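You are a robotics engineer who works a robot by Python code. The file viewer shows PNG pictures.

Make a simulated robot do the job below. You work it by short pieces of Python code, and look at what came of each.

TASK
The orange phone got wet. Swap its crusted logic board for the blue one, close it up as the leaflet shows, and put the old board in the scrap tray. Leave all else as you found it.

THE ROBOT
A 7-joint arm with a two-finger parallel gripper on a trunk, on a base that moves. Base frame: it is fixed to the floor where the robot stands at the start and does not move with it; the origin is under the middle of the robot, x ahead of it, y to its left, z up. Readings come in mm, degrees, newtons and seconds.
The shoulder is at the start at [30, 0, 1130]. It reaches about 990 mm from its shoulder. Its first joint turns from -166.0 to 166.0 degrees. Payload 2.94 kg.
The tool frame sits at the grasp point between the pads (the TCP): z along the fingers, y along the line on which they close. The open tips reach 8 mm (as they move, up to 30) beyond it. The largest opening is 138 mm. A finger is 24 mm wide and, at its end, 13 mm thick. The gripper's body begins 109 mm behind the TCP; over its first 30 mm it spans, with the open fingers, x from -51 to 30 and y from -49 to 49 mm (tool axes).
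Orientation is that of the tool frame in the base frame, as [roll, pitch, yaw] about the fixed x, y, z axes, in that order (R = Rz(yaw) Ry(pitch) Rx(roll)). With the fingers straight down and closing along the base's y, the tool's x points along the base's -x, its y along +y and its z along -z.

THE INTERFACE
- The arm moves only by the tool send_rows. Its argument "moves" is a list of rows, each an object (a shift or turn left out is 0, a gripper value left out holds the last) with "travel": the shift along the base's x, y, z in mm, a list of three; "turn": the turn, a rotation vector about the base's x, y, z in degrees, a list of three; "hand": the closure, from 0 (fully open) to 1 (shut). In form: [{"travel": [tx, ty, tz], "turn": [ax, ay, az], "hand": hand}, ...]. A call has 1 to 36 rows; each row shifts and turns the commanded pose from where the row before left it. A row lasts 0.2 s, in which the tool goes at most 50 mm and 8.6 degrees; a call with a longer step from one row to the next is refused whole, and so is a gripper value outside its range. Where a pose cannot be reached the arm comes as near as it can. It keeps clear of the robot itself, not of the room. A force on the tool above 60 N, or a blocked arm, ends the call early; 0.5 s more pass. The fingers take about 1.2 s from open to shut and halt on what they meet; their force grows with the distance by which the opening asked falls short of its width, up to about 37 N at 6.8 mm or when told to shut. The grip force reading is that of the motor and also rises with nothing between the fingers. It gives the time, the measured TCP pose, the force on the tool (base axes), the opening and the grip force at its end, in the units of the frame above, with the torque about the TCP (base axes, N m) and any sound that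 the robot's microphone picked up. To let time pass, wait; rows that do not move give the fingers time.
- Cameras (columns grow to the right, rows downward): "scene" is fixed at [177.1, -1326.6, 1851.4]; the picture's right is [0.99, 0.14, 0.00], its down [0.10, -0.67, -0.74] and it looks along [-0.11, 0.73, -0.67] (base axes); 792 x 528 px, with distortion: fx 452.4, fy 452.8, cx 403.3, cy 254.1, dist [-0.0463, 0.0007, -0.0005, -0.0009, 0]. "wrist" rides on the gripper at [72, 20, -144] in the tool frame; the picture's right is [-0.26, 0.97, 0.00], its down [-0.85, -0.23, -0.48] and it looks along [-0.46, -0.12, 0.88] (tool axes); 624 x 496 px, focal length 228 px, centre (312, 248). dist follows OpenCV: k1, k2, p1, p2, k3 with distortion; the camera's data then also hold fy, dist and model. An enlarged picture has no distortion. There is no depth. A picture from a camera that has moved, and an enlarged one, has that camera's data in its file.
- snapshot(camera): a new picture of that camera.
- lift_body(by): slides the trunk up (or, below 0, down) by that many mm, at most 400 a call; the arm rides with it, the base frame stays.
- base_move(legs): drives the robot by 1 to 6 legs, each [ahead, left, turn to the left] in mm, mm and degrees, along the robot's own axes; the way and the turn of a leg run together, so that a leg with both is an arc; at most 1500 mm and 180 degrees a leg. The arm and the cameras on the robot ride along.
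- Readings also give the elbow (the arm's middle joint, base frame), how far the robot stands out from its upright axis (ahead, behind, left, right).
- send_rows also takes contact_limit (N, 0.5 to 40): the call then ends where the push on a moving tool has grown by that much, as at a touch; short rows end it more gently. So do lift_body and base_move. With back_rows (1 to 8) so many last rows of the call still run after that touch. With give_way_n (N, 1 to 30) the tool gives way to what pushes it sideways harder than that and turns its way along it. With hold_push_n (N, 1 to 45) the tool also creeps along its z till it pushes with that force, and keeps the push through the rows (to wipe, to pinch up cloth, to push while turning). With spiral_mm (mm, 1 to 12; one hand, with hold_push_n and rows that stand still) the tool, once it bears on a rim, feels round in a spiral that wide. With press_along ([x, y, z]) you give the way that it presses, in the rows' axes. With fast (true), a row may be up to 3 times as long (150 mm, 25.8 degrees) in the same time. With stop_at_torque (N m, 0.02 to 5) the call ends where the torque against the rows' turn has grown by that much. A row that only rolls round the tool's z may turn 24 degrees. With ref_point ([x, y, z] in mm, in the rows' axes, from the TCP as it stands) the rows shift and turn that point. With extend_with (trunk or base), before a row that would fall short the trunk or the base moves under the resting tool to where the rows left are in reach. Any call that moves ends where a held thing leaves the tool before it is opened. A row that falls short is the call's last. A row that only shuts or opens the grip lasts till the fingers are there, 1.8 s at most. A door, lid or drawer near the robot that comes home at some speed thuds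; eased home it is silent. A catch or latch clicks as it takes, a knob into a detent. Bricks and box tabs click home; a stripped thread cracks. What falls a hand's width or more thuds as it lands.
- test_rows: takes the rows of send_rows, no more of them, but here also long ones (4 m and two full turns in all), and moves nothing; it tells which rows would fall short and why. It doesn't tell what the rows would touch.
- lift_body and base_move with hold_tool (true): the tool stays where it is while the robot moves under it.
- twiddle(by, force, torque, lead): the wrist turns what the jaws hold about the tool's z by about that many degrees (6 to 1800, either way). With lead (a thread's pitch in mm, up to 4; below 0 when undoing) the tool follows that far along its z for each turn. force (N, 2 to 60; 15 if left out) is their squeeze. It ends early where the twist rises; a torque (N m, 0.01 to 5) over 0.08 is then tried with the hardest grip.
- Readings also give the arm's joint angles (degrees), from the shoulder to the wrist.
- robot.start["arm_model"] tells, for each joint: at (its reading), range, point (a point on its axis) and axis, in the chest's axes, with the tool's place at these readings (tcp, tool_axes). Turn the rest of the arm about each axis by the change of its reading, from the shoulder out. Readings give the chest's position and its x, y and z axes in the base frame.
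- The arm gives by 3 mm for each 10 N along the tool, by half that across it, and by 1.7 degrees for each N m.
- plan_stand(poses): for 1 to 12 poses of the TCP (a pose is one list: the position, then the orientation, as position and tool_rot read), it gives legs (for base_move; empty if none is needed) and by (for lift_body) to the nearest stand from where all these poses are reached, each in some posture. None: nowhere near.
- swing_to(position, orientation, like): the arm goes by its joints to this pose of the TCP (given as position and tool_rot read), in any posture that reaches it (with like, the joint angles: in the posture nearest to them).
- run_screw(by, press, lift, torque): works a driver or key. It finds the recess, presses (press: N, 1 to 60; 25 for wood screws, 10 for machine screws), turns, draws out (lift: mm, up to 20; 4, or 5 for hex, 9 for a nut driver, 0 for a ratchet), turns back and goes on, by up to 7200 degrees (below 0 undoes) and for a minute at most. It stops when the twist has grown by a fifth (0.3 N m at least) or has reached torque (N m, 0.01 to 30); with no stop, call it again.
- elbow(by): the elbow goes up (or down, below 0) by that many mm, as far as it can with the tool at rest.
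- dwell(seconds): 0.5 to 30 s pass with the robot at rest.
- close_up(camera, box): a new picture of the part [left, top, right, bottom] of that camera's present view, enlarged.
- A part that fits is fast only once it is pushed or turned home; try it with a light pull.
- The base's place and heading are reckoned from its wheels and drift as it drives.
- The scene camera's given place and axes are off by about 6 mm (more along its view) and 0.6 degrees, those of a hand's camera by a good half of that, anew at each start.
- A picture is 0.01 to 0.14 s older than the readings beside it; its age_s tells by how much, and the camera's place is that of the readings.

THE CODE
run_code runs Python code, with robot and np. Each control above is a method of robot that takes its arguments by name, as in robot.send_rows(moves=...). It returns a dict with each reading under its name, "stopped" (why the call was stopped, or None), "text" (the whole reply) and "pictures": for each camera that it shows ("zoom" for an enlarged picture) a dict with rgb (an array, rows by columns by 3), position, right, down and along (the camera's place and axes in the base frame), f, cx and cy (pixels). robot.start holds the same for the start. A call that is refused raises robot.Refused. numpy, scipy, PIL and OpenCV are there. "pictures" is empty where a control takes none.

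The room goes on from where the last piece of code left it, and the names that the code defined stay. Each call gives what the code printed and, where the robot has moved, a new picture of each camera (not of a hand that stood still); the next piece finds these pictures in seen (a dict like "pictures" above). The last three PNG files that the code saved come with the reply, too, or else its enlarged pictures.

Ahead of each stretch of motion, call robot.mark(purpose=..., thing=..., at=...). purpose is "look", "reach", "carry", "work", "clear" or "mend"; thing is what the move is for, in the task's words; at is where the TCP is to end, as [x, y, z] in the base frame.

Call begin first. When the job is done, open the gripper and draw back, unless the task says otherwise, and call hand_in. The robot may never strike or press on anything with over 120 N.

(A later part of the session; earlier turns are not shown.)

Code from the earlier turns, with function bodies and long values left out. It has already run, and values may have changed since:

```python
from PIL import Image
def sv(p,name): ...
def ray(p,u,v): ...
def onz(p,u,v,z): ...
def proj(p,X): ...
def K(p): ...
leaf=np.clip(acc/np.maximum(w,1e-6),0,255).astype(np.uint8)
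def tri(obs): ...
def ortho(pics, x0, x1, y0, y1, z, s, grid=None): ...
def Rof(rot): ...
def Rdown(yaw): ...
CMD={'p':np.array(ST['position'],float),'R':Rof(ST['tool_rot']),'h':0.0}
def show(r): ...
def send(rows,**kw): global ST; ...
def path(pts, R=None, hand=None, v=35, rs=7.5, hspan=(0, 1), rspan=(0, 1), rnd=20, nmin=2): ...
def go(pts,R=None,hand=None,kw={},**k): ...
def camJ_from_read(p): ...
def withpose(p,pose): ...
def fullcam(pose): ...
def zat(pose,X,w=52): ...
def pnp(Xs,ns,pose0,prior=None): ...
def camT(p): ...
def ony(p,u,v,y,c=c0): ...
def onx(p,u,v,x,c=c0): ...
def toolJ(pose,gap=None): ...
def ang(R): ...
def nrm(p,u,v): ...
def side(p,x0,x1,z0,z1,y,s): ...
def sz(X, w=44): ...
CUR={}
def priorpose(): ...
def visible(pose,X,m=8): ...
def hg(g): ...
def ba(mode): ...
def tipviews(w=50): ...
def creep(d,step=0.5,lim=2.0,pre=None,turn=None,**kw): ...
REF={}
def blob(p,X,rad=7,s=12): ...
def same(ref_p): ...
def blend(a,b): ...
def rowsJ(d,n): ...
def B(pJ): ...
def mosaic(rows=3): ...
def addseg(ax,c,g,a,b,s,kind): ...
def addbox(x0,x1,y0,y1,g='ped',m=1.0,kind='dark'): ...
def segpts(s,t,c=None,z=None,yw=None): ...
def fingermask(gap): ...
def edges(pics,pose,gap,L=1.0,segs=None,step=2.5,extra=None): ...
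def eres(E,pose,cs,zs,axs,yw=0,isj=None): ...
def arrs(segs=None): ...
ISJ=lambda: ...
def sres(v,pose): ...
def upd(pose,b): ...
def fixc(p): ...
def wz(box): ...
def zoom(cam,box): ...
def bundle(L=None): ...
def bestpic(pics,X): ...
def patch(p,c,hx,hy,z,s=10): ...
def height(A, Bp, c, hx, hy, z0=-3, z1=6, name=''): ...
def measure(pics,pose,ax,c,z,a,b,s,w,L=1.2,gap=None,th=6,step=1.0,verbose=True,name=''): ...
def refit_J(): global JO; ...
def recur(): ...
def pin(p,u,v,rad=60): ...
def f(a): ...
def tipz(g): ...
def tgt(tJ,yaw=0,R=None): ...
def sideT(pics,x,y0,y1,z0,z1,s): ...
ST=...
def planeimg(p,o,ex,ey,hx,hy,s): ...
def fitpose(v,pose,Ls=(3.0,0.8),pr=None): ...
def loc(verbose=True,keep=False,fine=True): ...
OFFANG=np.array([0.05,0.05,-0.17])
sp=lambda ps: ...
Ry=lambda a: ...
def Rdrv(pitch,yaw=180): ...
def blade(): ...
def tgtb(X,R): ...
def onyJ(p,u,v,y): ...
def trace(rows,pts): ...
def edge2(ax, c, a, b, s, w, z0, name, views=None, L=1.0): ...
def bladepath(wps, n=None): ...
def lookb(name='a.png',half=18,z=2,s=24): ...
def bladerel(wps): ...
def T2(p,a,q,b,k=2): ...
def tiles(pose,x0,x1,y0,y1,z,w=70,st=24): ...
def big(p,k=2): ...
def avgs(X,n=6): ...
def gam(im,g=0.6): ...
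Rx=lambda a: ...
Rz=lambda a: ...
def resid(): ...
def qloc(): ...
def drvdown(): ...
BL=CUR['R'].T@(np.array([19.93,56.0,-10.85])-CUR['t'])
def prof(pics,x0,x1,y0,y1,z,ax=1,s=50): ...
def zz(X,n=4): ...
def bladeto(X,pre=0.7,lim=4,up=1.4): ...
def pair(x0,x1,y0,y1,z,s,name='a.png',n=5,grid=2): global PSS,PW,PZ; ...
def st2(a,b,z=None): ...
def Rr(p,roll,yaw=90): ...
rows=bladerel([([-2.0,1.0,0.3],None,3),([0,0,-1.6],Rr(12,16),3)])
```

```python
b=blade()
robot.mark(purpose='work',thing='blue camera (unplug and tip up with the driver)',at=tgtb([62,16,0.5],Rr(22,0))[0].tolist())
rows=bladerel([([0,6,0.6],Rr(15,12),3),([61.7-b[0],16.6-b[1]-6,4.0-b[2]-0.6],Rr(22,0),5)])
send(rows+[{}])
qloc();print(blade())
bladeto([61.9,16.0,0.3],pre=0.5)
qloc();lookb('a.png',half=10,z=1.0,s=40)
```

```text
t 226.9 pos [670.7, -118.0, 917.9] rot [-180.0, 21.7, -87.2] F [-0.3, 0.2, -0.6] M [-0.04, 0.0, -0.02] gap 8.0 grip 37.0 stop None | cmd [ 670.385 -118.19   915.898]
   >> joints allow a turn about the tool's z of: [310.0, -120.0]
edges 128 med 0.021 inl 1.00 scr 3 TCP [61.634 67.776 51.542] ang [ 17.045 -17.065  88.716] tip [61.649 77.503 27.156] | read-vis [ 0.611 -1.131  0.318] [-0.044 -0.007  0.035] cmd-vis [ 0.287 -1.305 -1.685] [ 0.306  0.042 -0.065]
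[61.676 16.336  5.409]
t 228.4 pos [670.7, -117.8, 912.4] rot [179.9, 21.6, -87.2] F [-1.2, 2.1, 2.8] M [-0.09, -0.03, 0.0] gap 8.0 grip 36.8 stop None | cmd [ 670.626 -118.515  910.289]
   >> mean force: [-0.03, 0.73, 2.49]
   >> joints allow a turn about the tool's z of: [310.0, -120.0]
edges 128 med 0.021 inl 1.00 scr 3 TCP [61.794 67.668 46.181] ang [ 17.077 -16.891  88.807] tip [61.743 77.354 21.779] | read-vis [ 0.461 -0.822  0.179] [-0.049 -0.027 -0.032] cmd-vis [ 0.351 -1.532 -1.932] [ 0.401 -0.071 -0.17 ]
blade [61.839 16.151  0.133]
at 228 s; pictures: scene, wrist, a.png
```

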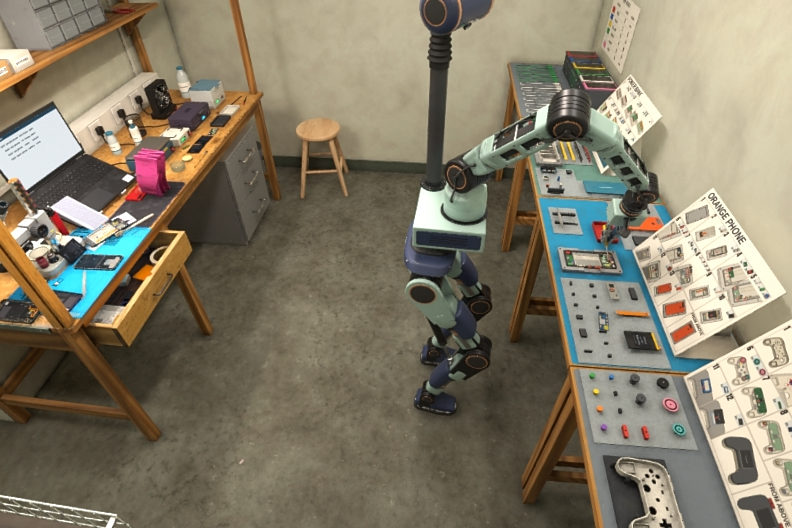

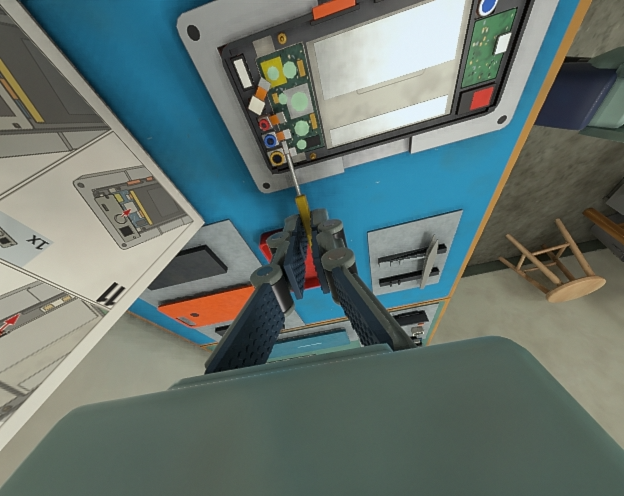

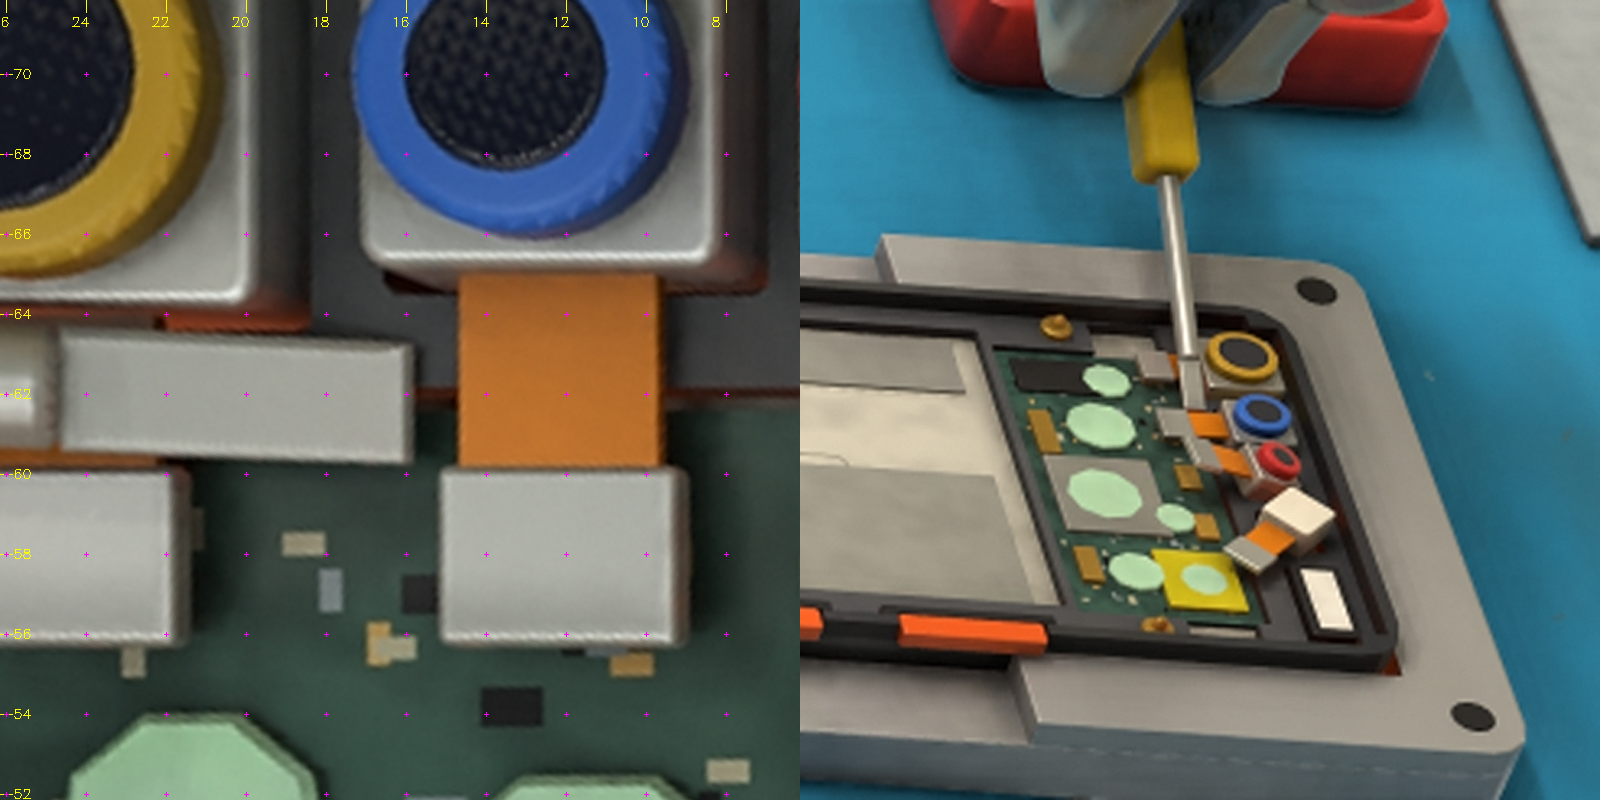

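```python
send(rowsJ([0.35,-3.1,0.2],4)+[{},{},{}],contact_limit=5)
qloc();print(blade())
if not ST['stopped']:
    rows=bladerel([([0.2,0,0.2],Rr(22,10),5)])
    send(rows+[{},{},{}])
    qloc()
lookb('a.png',half=11,z=1.5,s=38)
```

```text
t 230.0 pos [670.6, -118.9, 911.3] rot [179.9, 21.7, -87.2] F [-0.1, 2.3, 2.3] M [-0.03, 0.02, -0.03] gap 8.0 grip 36.7 stop None | cmd [ 671.13  -121.593  910.489]
   >> mean force: [-0.39, 2.64, 2.7]
   >> joints allow a turn about the tool's z of: [310.0, -120.0]
edges 129 med 0.022 inl 1.00 scr 3 TCP [61.897 66.119 46.256] ang [ 17.166 -16.949  88.773] tip [61.839 75.846 21.87 ] | read-vis [ 0.203 -0.367 -0.996] [-0.044 -0.051 -0.012] cmd-vis [ 0.598 -3.084 -1.807] [ 0.305 -0.094 -0.15 ]
[61.904 14.679  0.122]
t 231.7 pos [675.3, -121.6, 910.2] rot [170.0, 21.5, -87.2] F [-0.9, 0.5, 2.9] M [-0.16, -0.01, -0.01] gap 8.0 grip 36.7 stop None | cmd [ 675.453 -121.262  910.373]
   >> mean force: [-0.14, -0.22, 2.95]
   >> joints allow a turn about the tool's z of: [310.0, -120.0]
   >> heard: pop
edges 126 med 0.016 inl 0.99 scr 2 TCP [65.962 64.006 46.008] ang [24.792 -9.182 90.471] tip [61.392 73.53  21.972] | read-vis [ 0.698 -1.186 -1.848] [-0.114 -0.025 -0.072] cmd-vis [ 0.867 -0.857 -1.675] [ 0.436  0.025 -0.173]
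blade [61.952 12.337  0.307]
at 232 s; pictures: scene, wrist, a.png
```

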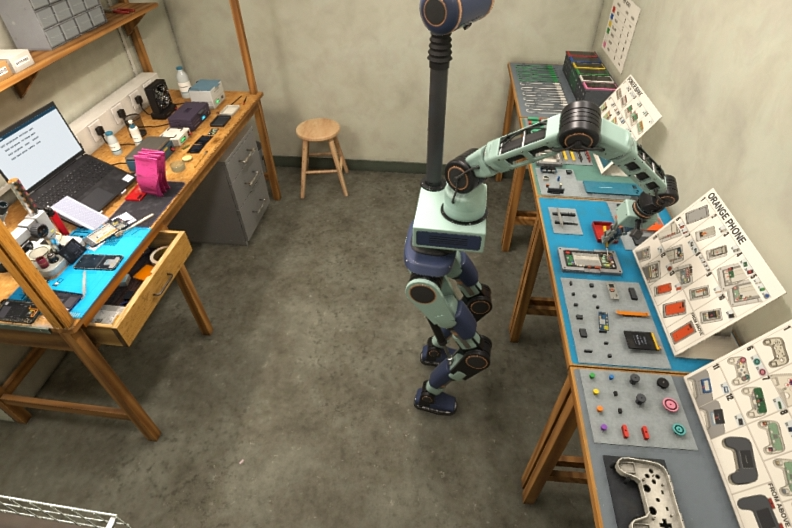

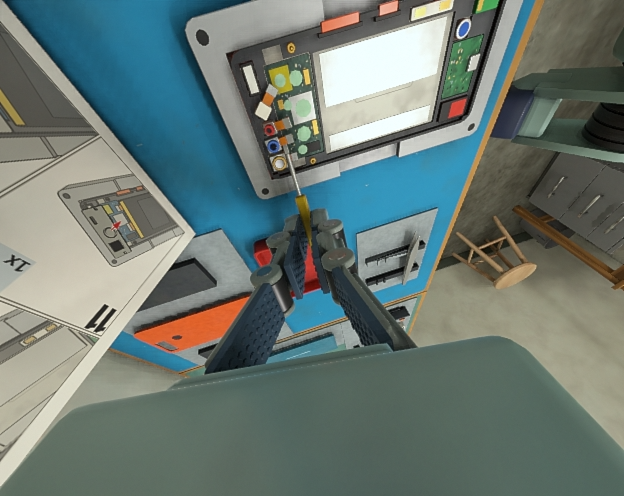

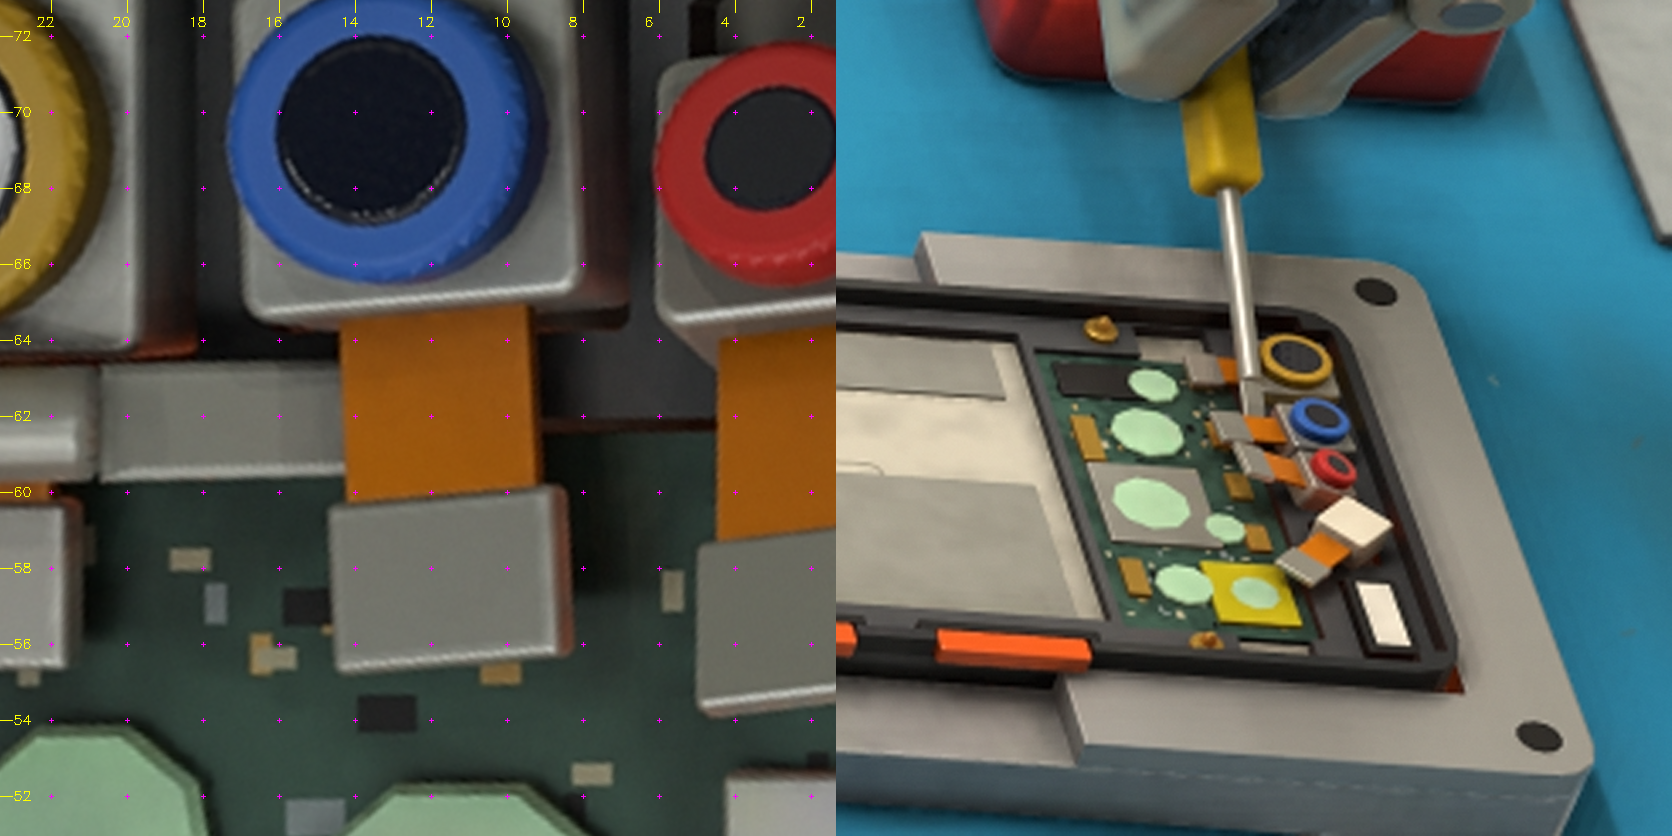

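```python
rows=bladerel([([0.0,-2.6,0.9],Rr(15,10),4),([0.2,-0.2,3.6],Rr(9,15),5)])
send(rows+[{}],contact_limit=5)
qloc();print(blade(),CUR['pose'][0])
pair(53,77,1,23,4.0,40)
```

```text
t 234.0 pos [678.1, -113.9, 903.2] rot [165.2, 9.0, -87.3] F [-0.6, 0.1, 0.3] M [0.03, -0.04, -0.01] gap 8.0 grip 37.2 stop None | cmd [ 677.379 -114.841  901.714]
   >> joints allow a turn about the tool's z of: [300.0, -120.0]
edges 132 med 0.027 inl 0.91 scr 2 TCP [68.413 70.237 37.058] ang [18.68   4.433 90.248] tip [61.748 74.265 11.985] | read-vis [1.428 0.133 0.102] [-0.082  0.065  0.017] cmd-vis [ 0.661 -0.771 -1.384] [-0.031  0.312  0.048]
[62.313  9.836  4.06 ] [ 84.616 -20.357 169.793]
at 234 s; pictures: scene, wrist, a.png
```

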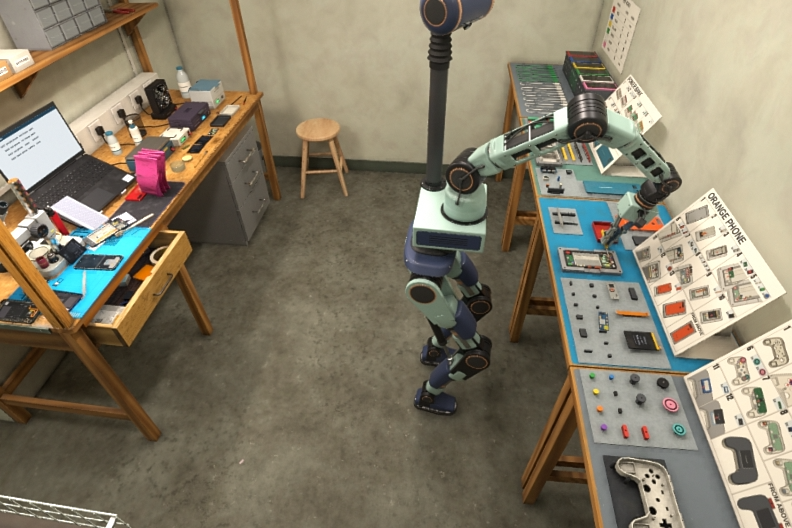

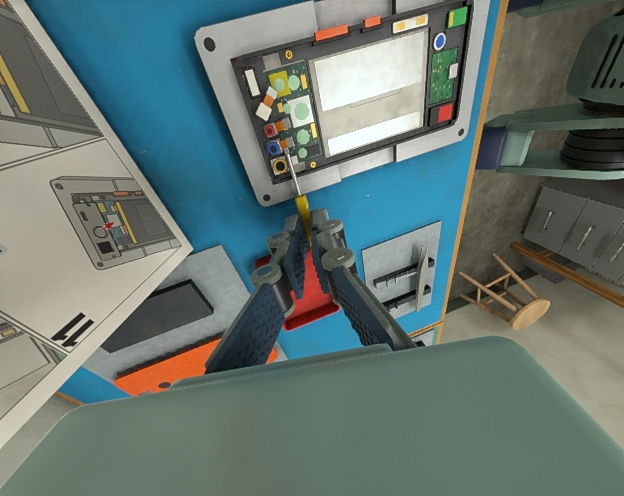

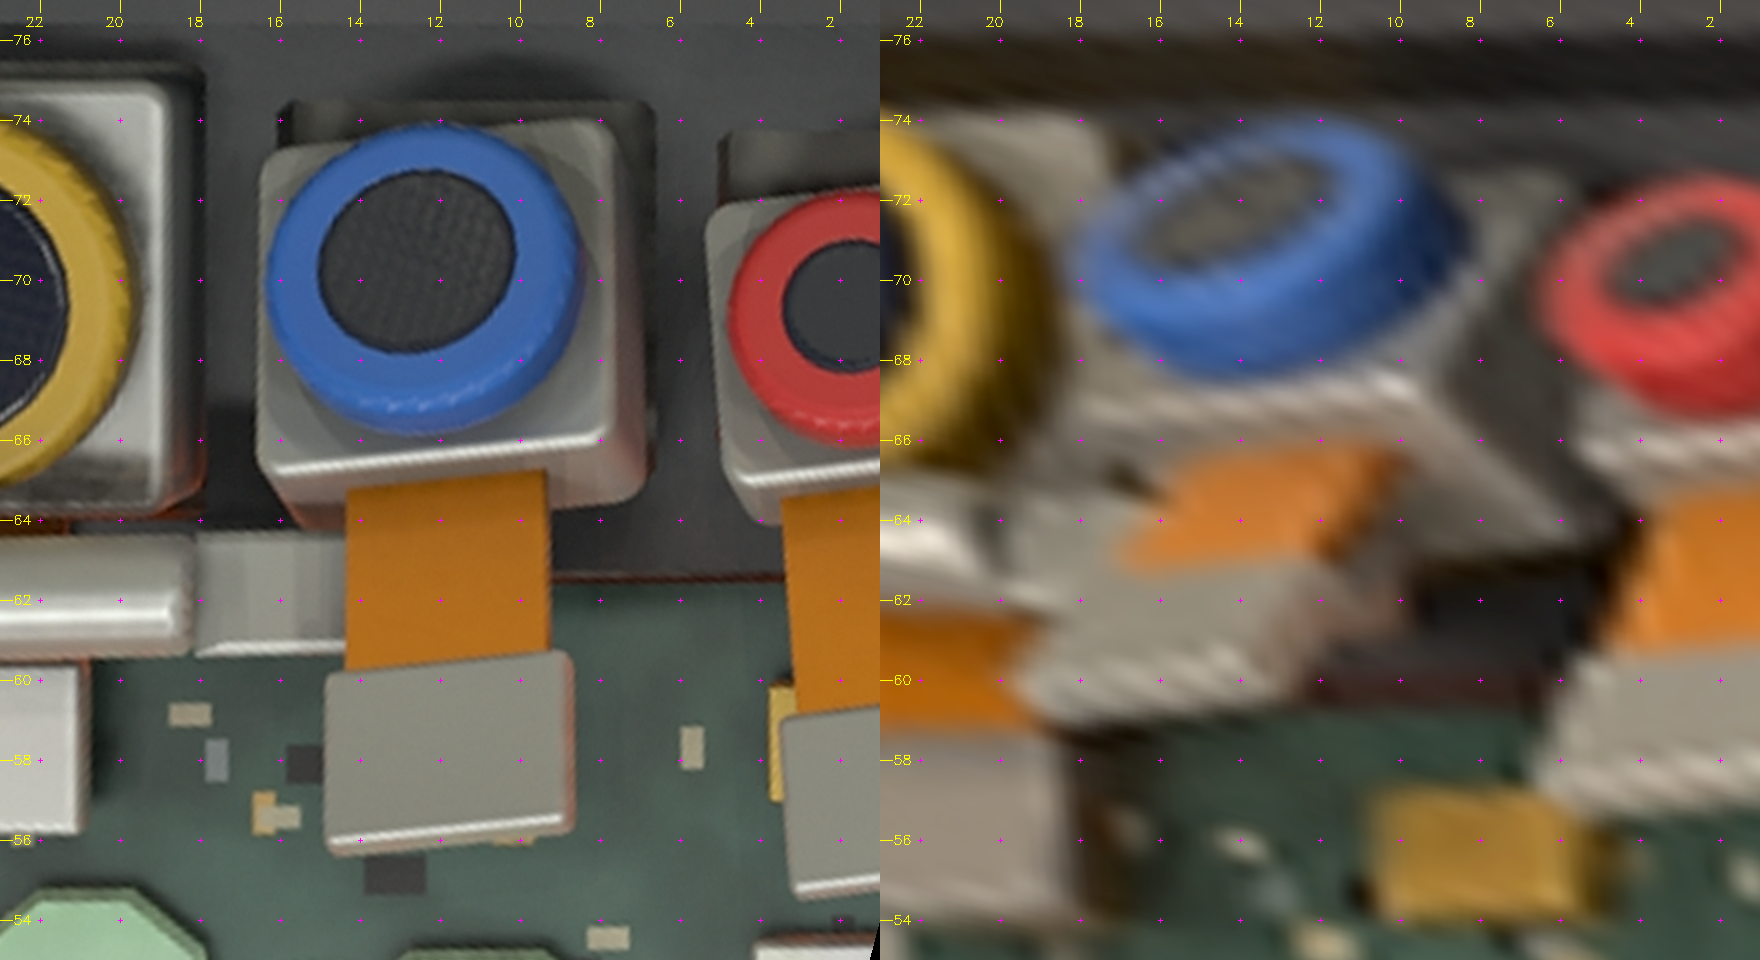

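```python
rows=bladerel([([-1.4,0.3,0.0],None,2),([0,0,-2.3],Rr(14,15),3)])
send(rows+[{}],contact_limit=3.5)
qloc();print(blade(),CUR['pose'][0])
pair(53,77,1,23,4.0,40)
```

```text
t 235.9 pos [677.3, -118.2, 904.3] rot [165.1, 14.1, -87.2] F [0.8, -0.8, 0.2] M [0.0, 0.02, 0.02] gap 8.0 grip 37.0 stop None | cmd [ 676.116 -117.709  904.556]
   >> joints allow a turn about the tool's z of: [310.0, -120.0]
edges 132 med 0.031 inl 0.99 scr 2 TCP [68.031 66.726 39.089] ang [22.861  0.569 90.653] tip [61.268 72.97  14.501] | read-vis [ 0.796 -0.611 -0.829] [-0.109 -0.063  0.063] cmd-vis [-0.362 -0.061 -0.573] [-0.159  0.085 -0.013]
[61.875  9.507  0.846] [ 84.831 -35.344 163.136]
at 236 s; pictures: scene, wrist, a.png
```

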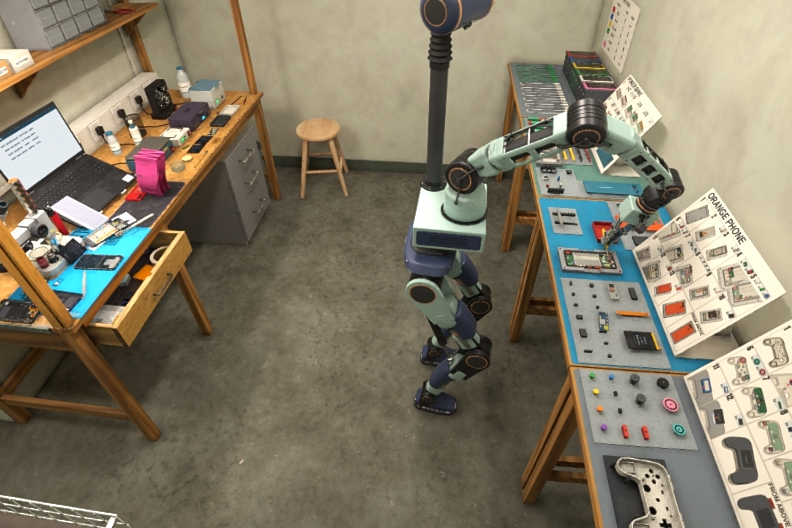

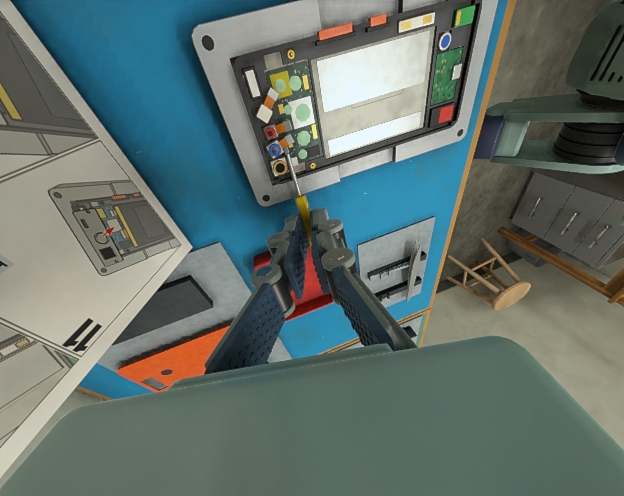

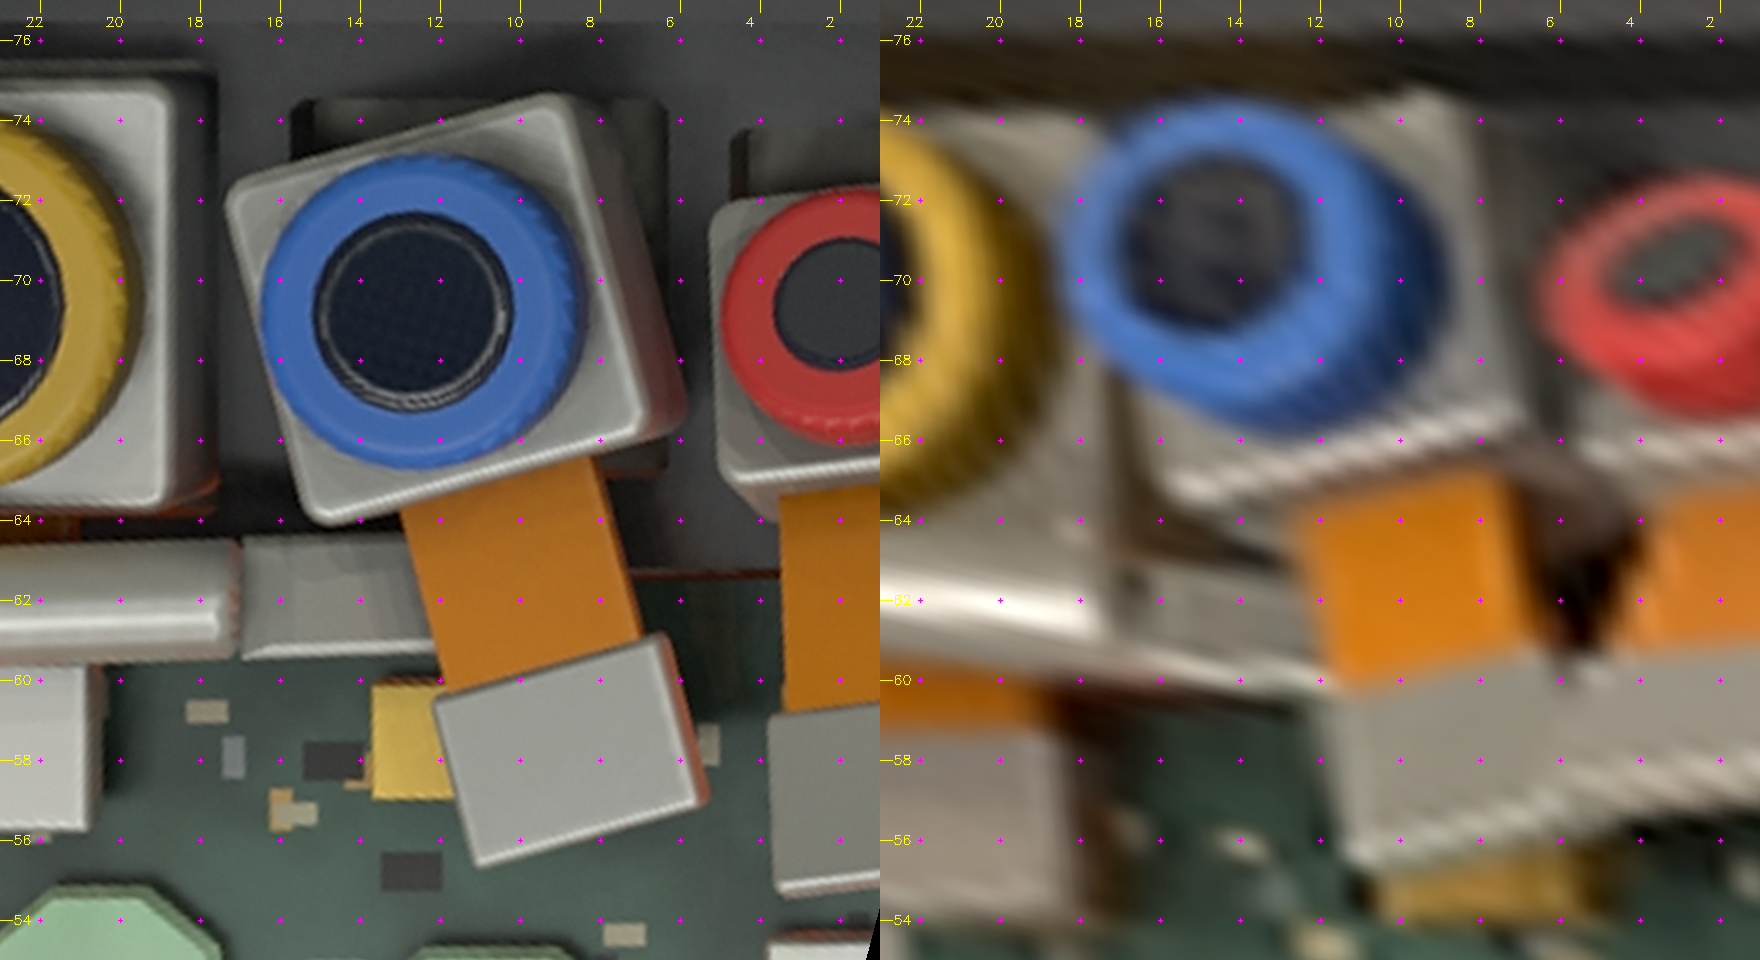

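```python
qloc();print(blade(),BL,OFFANG)
pair(44,80,-24,38,2,14)
print(list(REF.keys()))
print(ST)
```

```text
edges 132 med 0.030 inl 0.99 scr 2 TCP [68.032 66.727 39.089] ang [22.862  0.568 90.652] tip [61.268 72.971 14.501] | read-vis [ 0.795 -0.612 -0.829] [-0.11  -0.063  0.063] cmd-vis [-0.363 -0.061 -0.573] [-0.16   0.084 -0.012]
[61.876  9.509  0.845] [64.871 -0.142 23.794] [ 0.05  0.05 -0.17]
['cover', 'driver', 'plate', 'driver2', 'driver_mat', 'batt', 'flex']
{'stopped': None, 'text': "time_s: 235.9\nposition: [677.3, -118.2, 904.3]\ntool_rot: [165.1, 14.1, -87.2]\nwrist_force: [0.8, -0.8, 0.2]\nmoment: [0.0, 0.02, 0.02]\nfinger_gap: 8.0\ngripper_force: 37.0\njoint angles: [25.5, 47.7, 33.0, 89.5, -11.4, 64.5, -86.5]\nelbow: [466.9, -259.6, 1352.6]\njoints allow a turn about the tool's z of: [310.0, -120.0]\ntrunk travel left (down, up): [-351.0, 103.0]\nrobot x, y, heading: [171.6, -146.9, -0.1]\nstands out: [628.0, 283.0, 283.0, 283.0]\nchest position: [170.4, -151.1, 1130.0]\nchest axes: [[1.0, 0.0025, -0.0002], [-0.0025, 1.0, 0.0], [0.0002, 0.0, 1.0]]", 'time_s': 235.9, 'position': [677.3, -118.2, 904.3], 'tool_rot': [165.1, 14.1, -87.2], 'wrist_force': [0.8, -0.8, 0.2], 'moment': [0.0, 0.02, 0.02], 'finger_gap': 8.0, 'gripper_force': 37.0, 'joint angles': [25.5, 47.7, 33.0, 89.5, -11.4, 64.5, -86.5], 'elbow': [466.9, -259.6, 1352.6], "joints allow a turn about the tool's z of": [310.0, -120.0], 'trunk travel left (down, up)': [-351.0, 103.0], 'robot x, y, heading': [171.6, -146.9, -0.1], 'stands out': [628.0, 283.0, 283.0, 283.0], 'chest position': [170.4, -151.1, 1130.0], 'chest axes': [[1.0, 0.0025, -0.0002], [-0.0025, 1.0, 0.0], [0.0002, 0.0, 1.0]], 'pictures': {}}
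at 236 s; pictures: a.png
```

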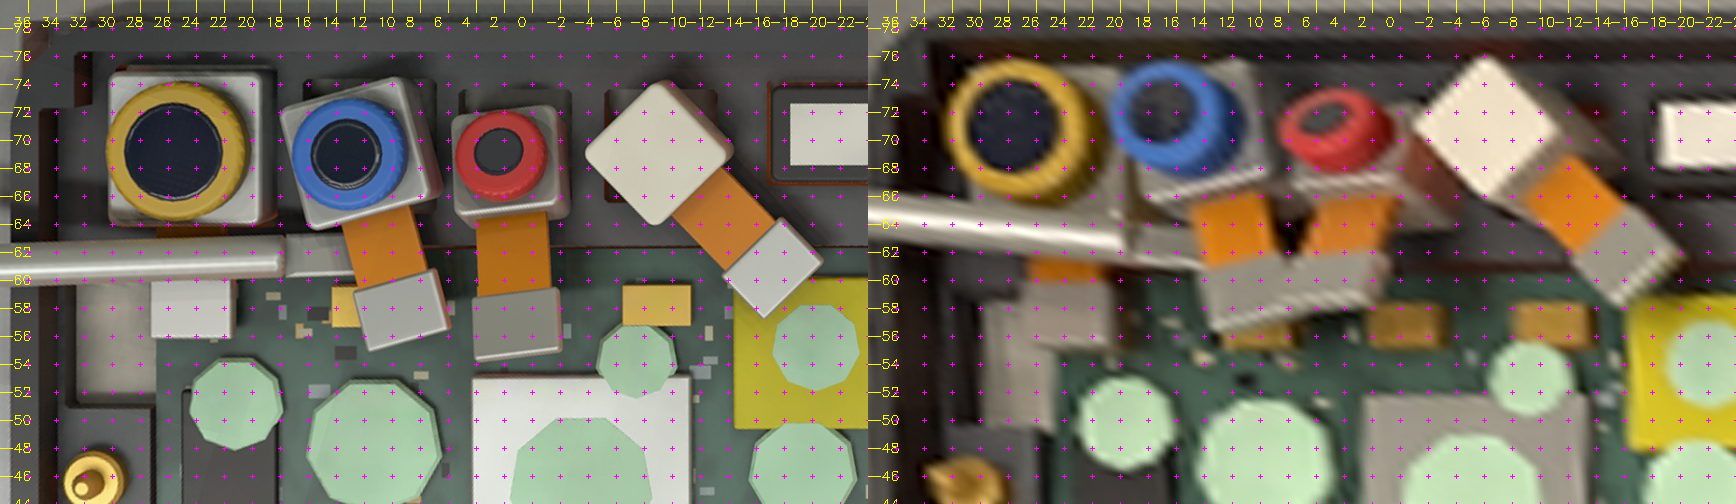

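```python
print(type(leaf))
try:
    im=leaf['rgb'] if isinstance(leaf,dict) else leaf
    Image.fromarray(np.asarray(im).astype(np.uint8)).save('a.png')
except Exception as e: print(e)
s=robot.snapshot(camera='scene');w=robot.snapshot(camera='wrist')
Image.fromarray(s['pictures']['scene']['rgb']).save('b.png')
Image.fromarray(w['pictures']['wrist']['rgb']).save('c.png')
```

```text
<class 'numpy.ndarray'>
at 236 s; pictures: a.png, b.png, c.png
```

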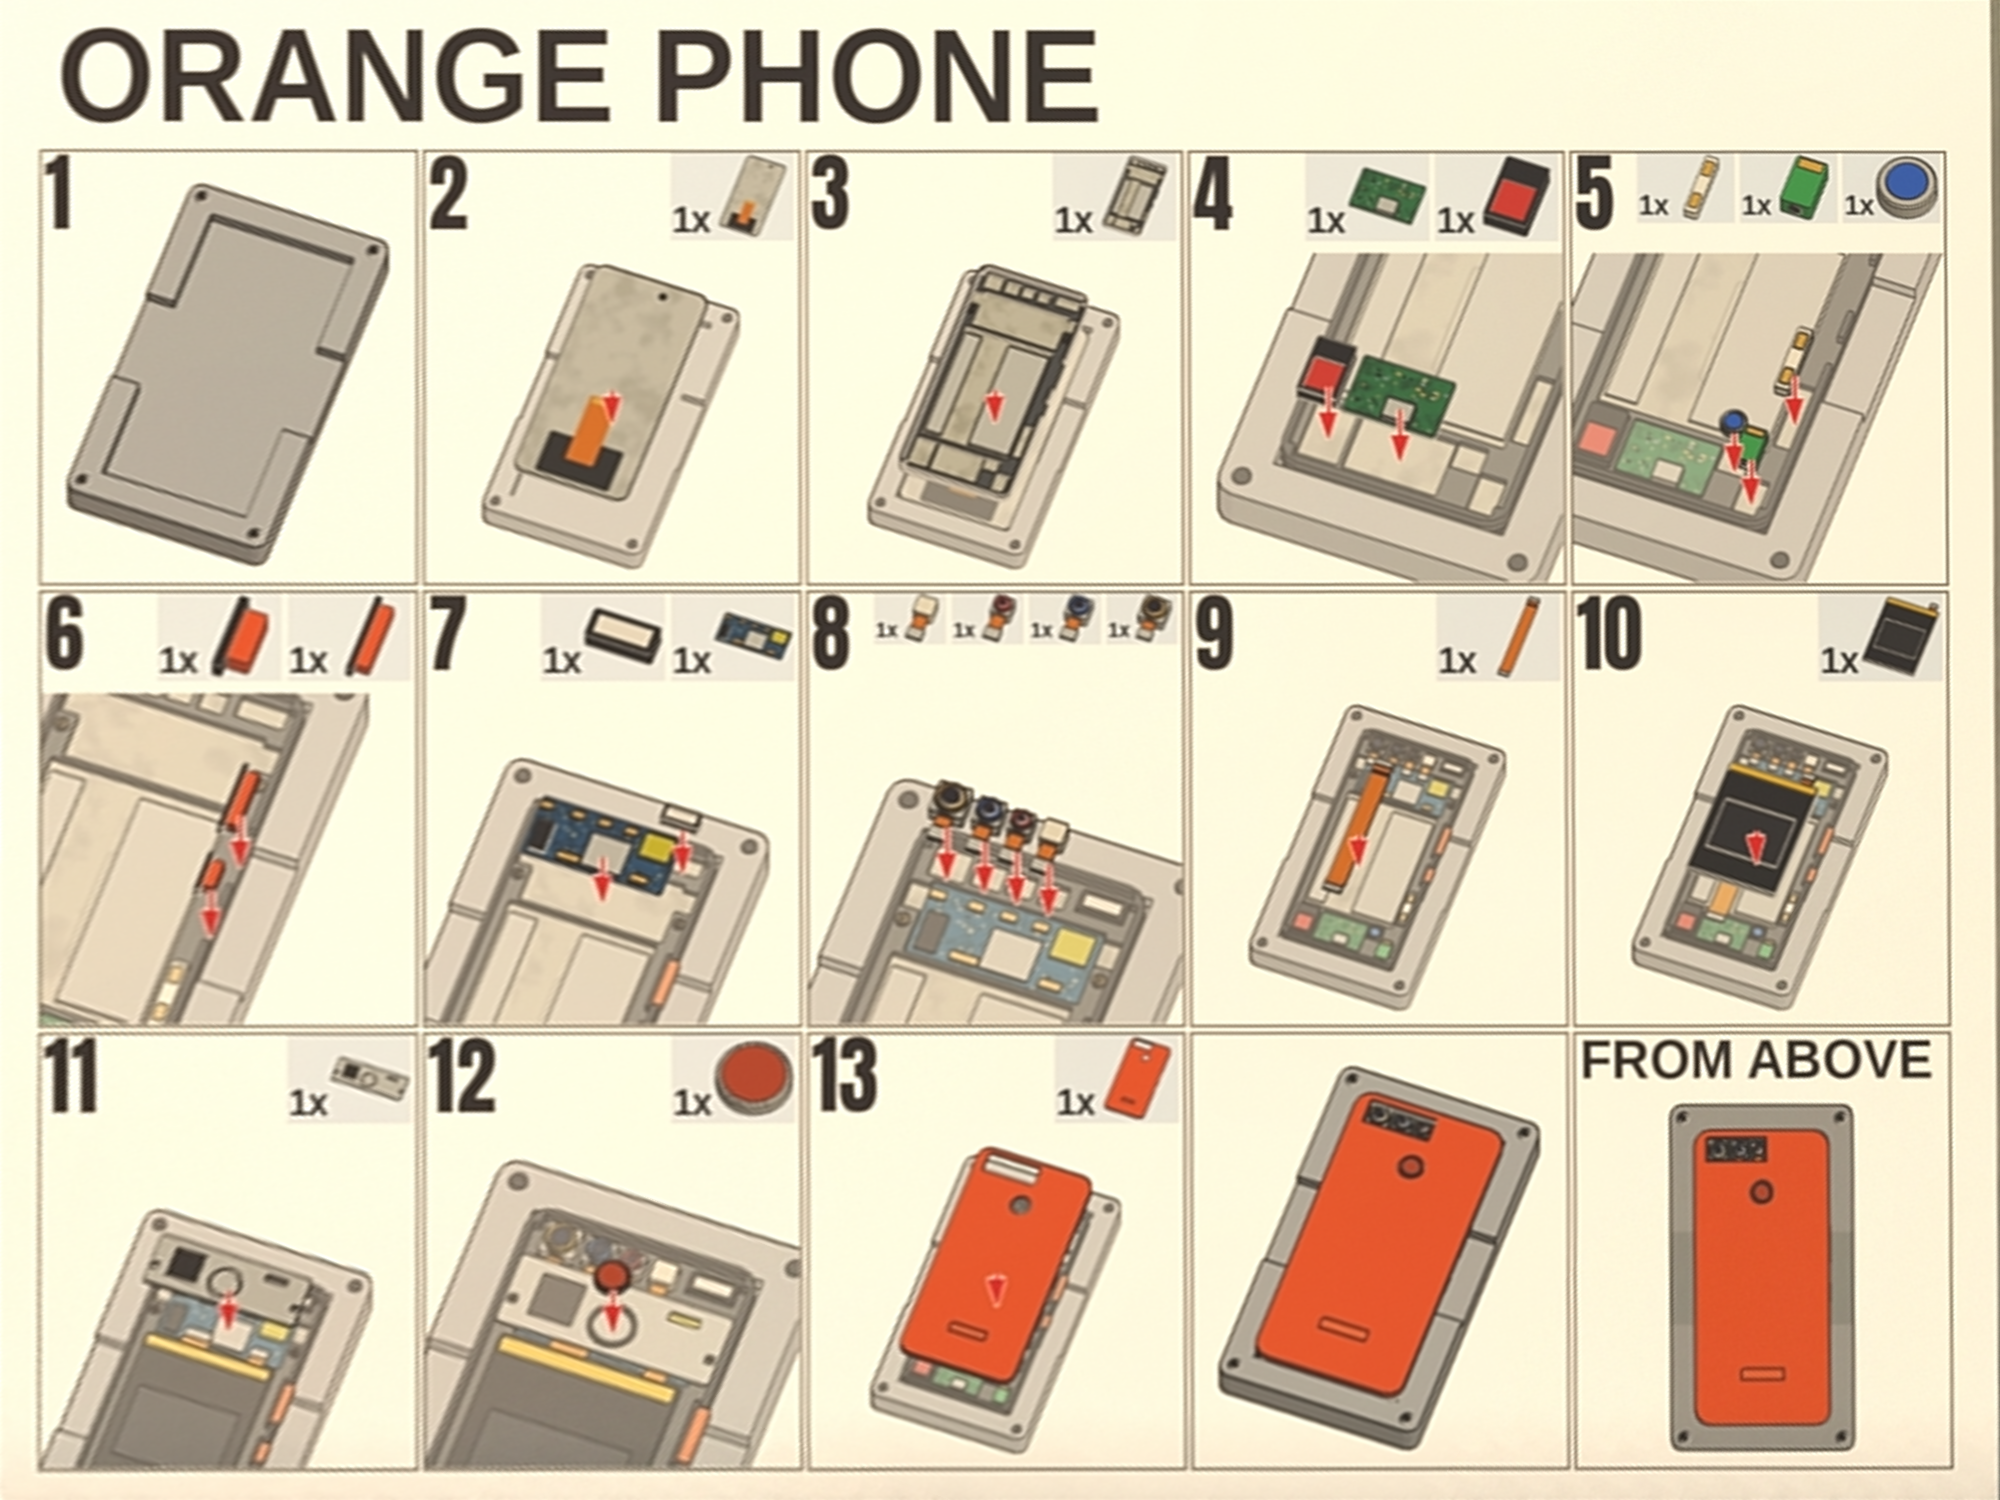

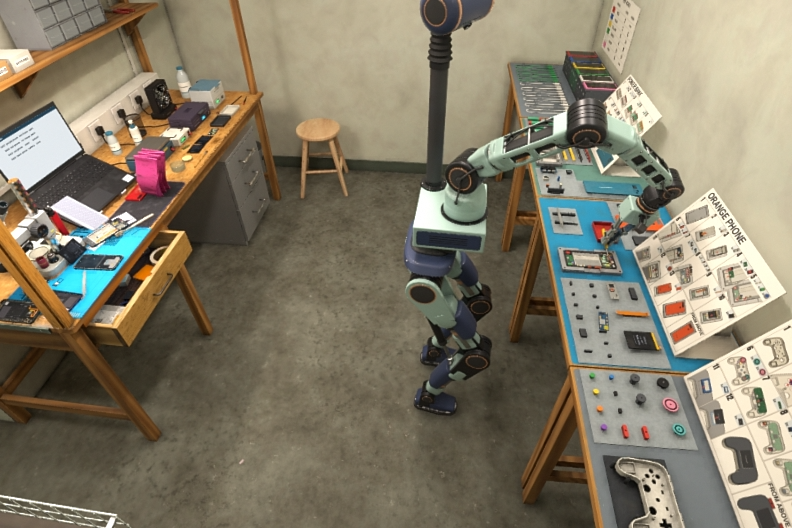

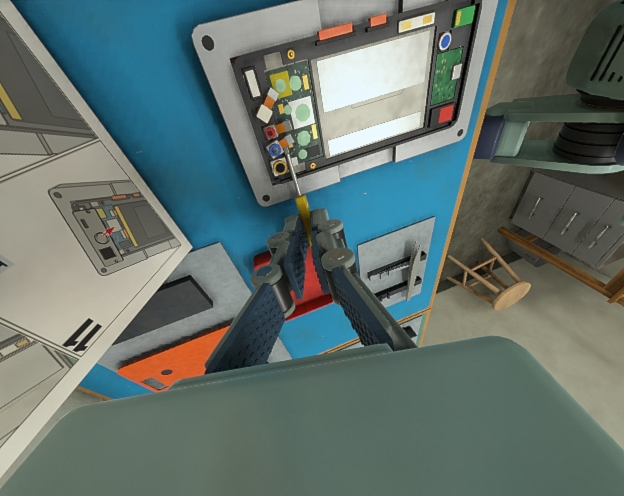

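```python
b=blade()
wp=[([0,4.5,0.4],Rr(14,8),3),([-0.7,4.0,2.6],Rr(17,0),3),([-0.2,6.0,1.0],Rr(26,0),4),([0.6,4.6,-2.2],Rr(33,0),4)]
rows=bladerel(wp)+[{},{}]
print(np.round(trace(rows,[BL])-trace([{}],[BL])+b,1))
p=CMD['p']+np.sum([m.get('travel',[0,0,0]) for m in rows],0)
print(robot.test_rows(moves=rows)['text'][:300])
robot.mark(purpose='reach',thing='yellow camera',at=p.tolist())
send(rows)
qloc();print(blade())
pair(50,78,4,38,1.5,24)
```

```text
[[61.9 11.   1. ]
 [61.9 12.5  1.1]
 [61.9 14.   1.2]
 [61.6 15.3  2.1]
 [61.4 16.7  3. ]
 [61.2 18.   3.8]
 [61.1 19.5  4.1]
 [61.1 21.   4.3]
 [61.  22.5  4.6]
 [61.  24.   4.8]
 [61.1 25.2  4.3]
 [61.3 26.3  3.7]
 [61.4 27.5  3.2]
 [61.6 28.6  2.6]
 [61.6 28.6  2.6]
 [61.6 28.6  2.6]]
every row is in reach
t 239.1 pos [669.7, -114.4, 925.1] rot [-179.5, 33.1, -87.2] F [0.5, 0.6, -1.0] M [0.01, -0.01, 0.04] gap 8.0 grip 37.2 stop None | cmd [ 669.47  -114.863  923.604]
   >> mean force: [0.15, 0.04, -0.32]
   >> joints allow a turn about the tool's z of: [320.0, -120.0]
edges 117 med 0.015 inl 1.00 scr 1 TCP [61.771 71.931 59.373] ang [ 25.783 -26.093  87.146] tip [61.871 86.275 37.384] | read-vis [-0.344 -1.639 -0.313] [-0.018 -0.264 -0.18 ] cmd-vis [-0.597 -2.09  -1.809] [-0.067  0.205 -0.007]
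[61.945 30.597  4.002]
at 239 s; pictures: scene, wrist, a.png
```

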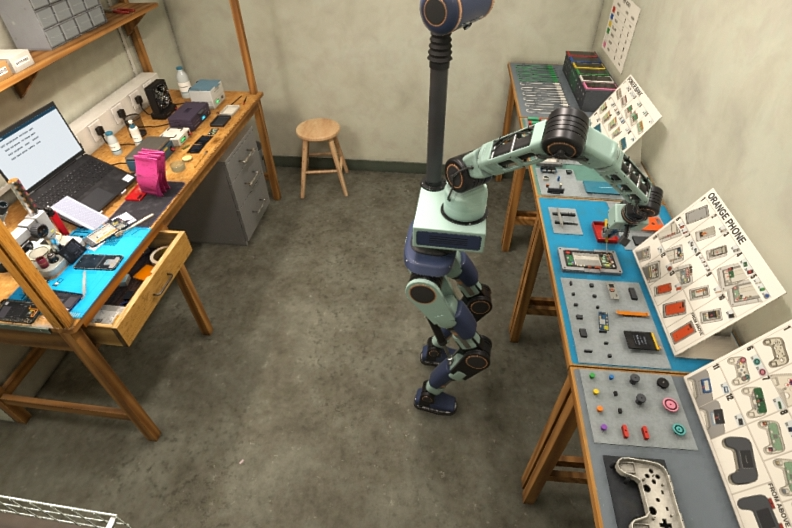

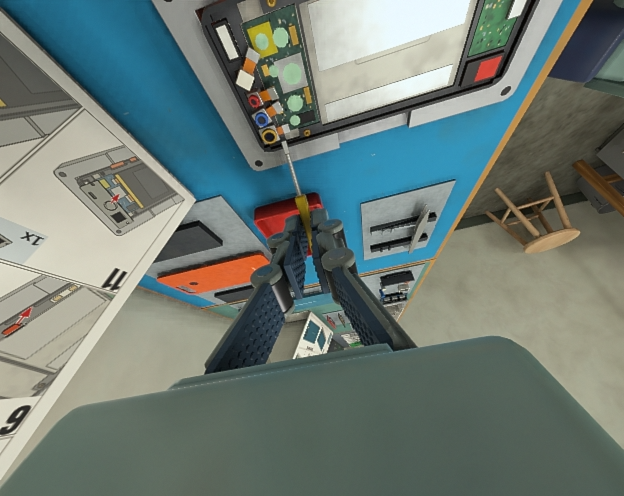

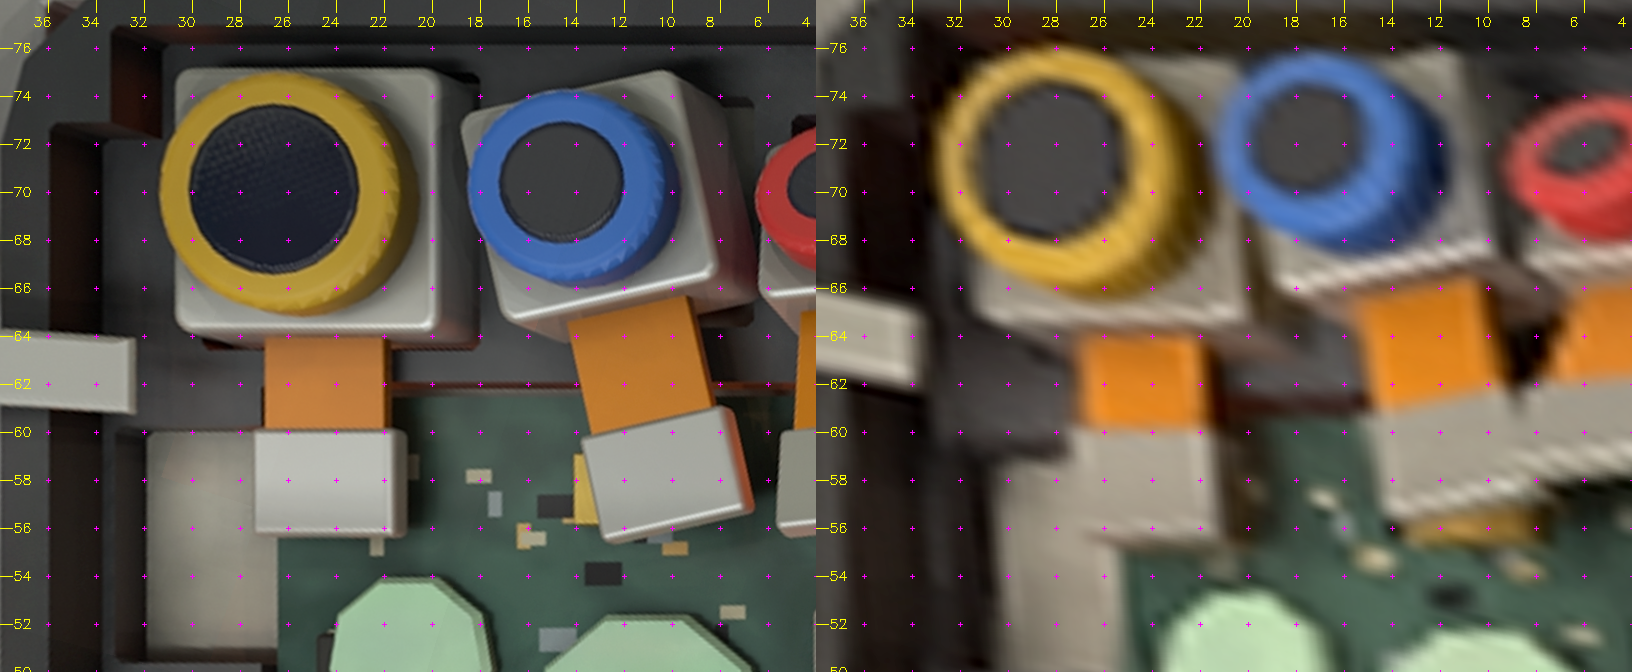

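```python
robot.mark(purpose='work',thing='yellow camera',at=tgtb([61.8,28.2,0.2],Rr(33,0))[0].tolist())
bladeto([61.8,28.2,0.25],pre=0.4,lim=4,up=1.4)
qloc();print(blade())
pair(54,72,18,38,0.8,36)
```

```text
t 240.7 pos [671.0, -116.1, 920.9] rot [-179.6, 33.0, -87.1] F [0.3, 3.0, 3.0] M [-0.01, -0.03, 0.02] gap 8.0 grip 37.1 stop None | cmd [ 669.445 -117.265  919.452]
   >> mean force: [-0.1, 1.31, 3.14]
   >> joints allow a turn about the tool's z of: [320.0, -120.0]
edges 117 med 0.014 inl 1.00 scr 1 TCP [61.923 68.65  55.421] ang [ 25.716 -26.05   87.178] tip [62.027 82.967 33.414] | read-vis [ 0.717 -0.122 -0.562] [-0.046 -0.16  -0.04 ] cmd-vis [-0.894 -1.207 -2.009] [ 0.004  0.226 -0.022]
[62.127 27.248  0.102]
at 241 s; pictures: scene, wrist, a.png
```

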